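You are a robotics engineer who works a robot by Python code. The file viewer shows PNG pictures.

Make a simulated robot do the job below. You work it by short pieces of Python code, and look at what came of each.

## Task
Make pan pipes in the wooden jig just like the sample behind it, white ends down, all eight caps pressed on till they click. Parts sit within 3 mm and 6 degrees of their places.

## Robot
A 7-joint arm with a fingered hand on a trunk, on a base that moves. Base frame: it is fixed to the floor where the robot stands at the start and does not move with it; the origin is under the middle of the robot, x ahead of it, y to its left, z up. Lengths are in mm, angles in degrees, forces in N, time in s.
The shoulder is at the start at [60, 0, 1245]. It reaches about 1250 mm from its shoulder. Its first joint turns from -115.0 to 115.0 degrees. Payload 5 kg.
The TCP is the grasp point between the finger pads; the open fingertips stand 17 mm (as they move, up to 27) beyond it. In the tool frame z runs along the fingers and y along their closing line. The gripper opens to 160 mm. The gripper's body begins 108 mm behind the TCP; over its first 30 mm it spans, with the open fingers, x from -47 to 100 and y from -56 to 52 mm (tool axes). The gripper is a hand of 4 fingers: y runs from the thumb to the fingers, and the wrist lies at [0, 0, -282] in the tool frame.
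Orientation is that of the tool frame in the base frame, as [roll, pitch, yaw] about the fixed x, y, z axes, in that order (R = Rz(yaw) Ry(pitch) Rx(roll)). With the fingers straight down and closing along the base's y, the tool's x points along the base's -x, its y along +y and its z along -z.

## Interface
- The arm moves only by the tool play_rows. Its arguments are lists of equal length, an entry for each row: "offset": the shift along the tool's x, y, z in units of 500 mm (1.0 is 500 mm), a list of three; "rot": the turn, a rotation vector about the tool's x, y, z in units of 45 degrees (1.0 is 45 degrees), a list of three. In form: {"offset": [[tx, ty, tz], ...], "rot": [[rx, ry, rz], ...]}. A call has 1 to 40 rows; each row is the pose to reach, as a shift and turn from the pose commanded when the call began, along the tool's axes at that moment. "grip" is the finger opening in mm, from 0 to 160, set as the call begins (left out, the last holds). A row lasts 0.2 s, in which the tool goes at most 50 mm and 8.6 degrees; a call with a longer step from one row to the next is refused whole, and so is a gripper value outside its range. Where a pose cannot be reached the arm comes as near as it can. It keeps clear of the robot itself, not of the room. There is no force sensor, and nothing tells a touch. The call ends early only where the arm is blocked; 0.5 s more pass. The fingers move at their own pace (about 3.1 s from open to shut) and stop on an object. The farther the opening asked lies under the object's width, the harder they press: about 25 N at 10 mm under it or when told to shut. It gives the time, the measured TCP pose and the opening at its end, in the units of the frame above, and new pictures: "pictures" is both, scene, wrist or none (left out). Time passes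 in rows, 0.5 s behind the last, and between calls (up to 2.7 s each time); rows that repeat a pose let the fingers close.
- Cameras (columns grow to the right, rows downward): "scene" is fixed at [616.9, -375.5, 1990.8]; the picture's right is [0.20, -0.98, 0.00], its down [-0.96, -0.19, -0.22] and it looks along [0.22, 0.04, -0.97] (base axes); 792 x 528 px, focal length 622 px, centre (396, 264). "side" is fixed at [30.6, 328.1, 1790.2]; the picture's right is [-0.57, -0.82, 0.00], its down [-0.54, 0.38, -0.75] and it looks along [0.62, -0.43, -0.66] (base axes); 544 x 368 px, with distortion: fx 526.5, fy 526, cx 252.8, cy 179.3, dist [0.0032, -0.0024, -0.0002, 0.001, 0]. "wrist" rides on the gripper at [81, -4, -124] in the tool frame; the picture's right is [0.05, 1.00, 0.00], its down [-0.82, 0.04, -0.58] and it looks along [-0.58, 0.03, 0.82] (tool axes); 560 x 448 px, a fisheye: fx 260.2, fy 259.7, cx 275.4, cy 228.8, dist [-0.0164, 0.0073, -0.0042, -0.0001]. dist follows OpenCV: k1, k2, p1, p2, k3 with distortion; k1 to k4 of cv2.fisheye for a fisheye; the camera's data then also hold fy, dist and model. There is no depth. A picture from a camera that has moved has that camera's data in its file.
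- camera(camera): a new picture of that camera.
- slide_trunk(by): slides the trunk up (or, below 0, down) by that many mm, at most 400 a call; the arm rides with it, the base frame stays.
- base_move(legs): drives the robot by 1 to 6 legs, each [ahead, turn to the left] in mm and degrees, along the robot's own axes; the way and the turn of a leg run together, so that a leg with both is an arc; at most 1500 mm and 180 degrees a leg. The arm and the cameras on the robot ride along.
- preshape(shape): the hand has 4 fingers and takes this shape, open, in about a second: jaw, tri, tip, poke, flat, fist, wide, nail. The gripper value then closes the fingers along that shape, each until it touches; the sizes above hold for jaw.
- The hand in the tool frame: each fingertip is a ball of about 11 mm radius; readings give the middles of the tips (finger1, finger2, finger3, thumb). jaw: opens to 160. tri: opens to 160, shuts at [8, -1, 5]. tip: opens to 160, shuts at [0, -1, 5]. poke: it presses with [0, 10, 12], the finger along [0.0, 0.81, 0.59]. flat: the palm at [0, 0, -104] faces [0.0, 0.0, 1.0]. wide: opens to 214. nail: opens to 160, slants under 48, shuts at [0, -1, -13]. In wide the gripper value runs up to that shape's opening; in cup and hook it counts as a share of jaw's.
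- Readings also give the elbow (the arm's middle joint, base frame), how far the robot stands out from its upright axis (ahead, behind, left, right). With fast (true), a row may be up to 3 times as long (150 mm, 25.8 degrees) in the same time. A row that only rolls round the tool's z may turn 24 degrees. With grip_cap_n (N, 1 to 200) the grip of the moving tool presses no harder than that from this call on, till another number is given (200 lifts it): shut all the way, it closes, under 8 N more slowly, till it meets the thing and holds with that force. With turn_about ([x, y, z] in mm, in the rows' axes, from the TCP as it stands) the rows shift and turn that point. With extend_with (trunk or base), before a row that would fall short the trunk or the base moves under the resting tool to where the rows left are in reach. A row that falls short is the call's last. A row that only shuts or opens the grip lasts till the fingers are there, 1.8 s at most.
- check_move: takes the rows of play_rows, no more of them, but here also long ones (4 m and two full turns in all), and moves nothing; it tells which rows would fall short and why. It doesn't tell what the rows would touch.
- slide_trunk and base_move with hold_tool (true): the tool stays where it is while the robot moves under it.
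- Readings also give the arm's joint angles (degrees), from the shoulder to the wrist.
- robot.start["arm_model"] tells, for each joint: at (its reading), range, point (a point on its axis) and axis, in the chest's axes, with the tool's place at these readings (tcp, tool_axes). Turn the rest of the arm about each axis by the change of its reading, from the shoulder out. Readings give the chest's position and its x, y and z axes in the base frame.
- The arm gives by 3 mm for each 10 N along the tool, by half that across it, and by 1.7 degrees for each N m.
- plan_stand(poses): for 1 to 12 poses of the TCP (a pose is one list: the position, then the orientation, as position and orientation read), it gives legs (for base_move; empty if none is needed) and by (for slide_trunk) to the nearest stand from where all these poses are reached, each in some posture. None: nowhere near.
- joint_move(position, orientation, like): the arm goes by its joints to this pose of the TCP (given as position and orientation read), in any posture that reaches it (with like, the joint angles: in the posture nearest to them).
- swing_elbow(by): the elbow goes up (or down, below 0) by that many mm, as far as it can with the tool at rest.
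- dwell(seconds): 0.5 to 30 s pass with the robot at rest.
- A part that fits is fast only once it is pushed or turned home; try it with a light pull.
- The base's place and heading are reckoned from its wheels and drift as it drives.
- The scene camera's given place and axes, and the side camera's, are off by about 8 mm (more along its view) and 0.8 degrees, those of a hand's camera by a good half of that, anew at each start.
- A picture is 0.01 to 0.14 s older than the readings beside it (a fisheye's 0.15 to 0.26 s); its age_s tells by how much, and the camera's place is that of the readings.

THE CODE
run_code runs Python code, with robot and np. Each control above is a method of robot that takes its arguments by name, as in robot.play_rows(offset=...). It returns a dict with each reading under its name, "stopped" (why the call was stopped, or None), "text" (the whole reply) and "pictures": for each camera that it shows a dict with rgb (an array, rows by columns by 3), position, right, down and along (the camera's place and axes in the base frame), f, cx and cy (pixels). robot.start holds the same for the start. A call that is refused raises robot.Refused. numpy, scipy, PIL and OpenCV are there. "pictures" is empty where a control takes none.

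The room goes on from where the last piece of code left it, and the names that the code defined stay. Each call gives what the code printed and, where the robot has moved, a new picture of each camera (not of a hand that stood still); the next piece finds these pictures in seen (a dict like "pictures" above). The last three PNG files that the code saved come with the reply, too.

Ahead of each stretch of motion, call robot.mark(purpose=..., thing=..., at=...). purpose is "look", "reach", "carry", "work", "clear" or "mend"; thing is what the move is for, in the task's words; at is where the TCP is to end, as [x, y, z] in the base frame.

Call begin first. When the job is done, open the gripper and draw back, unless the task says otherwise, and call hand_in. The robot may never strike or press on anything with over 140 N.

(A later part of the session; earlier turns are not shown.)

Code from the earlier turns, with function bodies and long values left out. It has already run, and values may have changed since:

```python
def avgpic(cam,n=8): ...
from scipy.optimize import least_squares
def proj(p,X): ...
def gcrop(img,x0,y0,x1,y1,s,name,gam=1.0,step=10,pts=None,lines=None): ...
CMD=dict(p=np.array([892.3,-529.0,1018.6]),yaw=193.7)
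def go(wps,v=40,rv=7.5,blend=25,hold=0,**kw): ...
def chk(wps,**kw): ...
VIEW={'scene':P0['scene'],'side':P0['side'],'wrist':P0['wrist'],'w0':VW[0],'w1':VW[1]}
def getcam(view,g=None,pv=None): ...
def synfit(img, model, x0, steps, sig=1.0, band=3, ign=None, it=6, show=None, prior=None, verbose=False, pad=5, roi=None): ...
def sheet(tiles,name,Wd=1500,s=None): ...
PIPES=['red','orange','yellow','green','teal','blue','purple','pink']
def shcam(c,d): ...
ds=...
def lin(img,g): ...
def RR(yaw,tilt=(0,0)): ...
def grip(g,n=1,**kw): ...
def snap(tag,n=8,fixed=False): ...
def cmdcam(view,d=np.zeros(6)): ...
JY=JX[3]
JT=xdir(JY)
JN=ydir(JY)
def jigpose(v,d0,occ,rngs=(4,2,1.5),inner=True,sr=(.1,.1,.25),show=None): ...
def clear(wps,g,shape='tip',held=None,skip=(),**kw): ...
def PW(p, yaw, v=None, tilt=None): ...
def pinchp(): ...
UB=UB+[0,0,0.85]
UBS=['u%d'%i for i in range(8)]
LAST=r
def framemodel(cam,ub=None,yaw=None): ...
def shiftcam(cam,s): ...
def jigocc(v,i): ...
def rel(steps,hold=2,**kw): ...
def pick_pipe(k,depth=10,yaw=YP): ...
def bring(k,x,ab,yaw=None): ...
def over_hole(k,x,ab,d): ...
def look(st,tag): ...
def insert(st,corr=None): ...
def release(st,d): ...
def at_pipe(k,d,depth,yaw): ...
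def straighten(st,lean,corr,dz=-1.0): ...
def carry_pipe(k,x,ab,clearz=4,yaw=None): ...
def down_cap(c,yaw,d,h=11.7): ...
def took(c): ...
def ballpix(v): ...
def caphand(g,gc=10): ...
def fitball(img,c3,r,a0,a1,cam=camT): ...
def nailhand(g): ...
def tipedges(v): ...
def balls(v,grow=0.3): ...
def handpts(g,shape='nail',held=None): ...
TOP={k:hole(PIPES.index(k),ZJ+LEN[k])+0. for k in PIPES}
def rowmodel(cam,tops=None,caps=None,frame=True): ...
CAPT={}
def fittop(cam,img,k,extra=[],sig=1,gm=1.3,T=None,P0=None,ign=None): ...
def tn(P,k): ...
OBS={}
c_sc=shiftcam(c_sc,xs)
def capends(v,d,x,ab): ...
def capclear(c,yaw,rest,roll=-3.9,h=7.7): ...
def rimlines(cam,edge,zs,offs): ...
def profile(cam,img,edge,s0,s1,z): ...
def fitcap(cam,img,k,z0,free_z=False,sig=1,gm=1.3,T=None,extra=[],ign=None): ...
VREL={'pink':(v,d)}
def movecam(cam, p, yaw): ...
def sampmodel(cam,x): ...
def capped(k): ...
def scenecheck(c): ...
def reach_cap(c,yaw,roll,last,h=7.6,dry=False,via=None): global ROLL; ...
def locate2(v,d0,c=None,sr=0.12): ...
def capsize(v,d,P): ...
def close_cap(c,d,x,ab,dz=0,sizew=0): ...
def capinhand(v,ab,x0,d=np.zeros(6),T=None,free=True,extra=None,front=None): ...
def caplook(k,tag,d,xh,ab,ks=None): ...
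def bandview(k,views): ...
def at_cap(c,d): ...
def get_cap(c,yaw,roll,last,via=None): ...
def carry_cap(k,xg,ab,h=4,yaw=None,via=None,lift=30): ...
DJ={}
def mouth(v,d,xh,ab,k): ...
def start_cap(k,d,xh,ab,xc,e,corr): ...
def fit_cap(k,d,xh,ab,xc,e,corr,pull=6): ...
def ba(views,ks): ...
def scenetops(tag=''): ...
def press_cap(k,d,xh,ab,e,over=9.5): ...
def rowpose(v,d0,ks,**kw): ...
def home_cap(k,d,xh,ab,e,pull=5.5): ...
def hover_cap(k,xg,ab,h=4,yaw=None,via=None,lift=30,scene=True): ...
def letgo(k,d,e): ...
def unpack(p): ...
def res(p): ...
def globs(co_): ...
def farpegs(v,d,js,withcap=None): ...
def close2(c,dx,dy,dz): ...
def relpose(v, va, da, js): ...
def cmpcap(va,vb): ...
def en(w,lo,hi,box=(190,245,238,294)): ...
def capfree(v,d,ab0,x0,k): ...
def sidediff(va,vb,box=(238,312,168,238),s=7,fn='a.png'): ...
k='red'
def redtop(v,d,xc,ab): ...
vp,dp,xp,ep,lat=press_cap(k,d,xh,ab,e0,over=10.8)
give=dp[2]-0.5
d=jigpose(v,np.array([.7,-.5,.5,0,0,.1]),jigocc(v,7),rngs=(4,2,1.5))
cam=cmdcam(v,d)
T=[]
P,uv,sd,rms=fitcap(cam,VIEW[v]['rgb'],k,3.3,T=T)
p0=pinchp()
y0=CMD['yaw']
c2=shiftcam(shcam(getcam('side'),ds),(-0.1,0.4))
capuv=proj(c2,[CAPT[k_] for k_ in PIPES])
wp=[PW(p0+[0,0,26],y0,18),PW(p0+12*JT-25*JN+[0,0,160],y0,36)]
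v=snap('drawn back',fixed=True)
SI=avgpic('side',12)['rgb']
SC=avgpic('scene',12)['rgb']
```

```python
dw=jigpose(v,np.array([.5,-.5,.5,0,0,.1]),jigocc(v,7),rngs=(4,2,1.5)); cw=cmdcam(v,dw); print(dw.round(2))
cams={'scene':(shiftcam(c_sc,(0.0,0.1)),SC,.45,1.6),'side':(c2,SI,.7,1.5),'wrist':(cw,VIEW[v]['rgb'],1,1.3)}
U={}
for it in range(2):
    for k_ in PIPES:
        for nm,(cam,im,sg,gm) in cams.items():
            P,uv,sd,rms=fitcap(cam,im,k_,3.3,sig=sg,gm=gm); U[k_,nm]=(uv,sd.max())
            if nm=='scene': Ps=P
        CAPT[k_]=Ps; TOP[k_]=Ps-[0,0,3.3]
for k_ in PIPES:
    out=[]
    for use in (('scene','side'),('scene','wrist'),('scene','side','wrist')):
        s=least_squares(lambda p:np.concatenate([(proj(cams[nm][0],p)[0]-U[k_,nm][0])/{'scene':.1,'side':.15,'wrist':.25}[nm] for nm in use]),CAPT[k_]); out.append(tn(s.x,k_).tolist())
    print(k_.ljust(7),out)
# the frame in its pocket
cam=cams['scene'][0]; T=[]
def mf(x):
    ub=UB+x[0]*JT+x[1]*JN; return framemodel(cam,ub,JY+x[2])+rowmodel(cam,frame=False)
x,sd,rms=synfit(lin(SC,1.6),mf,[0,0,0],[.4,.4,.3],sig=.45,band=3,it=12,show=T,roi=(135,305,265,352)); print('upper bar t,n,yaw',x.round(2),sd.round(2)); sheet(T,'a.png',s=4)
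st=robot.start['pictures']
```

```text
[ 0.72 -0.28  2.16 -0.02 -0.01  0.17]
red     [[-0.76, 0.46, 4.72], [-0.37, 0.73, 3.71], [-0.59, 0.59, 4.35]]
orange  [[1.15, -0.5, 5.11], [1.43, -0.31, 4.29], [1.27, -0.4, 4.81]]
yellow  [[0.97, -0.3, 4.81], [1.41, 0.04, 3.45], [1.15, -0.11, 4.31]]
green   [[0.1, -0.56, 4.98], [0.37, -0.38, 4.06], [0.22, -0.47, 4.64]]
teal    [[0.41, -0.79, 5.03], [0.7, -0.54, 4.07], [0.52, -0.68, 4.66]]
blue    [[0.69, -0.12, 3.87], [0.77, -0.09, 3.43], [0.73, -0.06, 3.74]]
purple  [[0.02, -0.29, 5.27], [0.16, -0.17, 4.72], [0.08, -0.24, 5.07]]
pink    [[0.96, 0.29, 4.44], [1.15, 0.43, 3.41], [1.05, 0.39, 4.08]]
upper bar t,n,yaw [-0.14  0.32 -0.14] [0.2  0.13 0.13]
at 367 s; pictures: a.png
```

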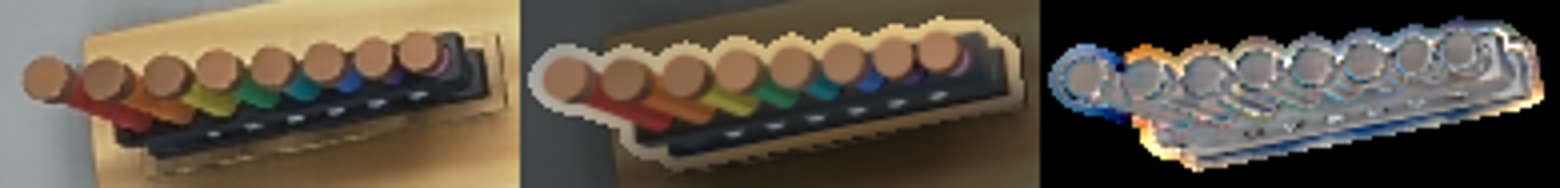

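Request:
hand_in()

```text
Handed in.
```

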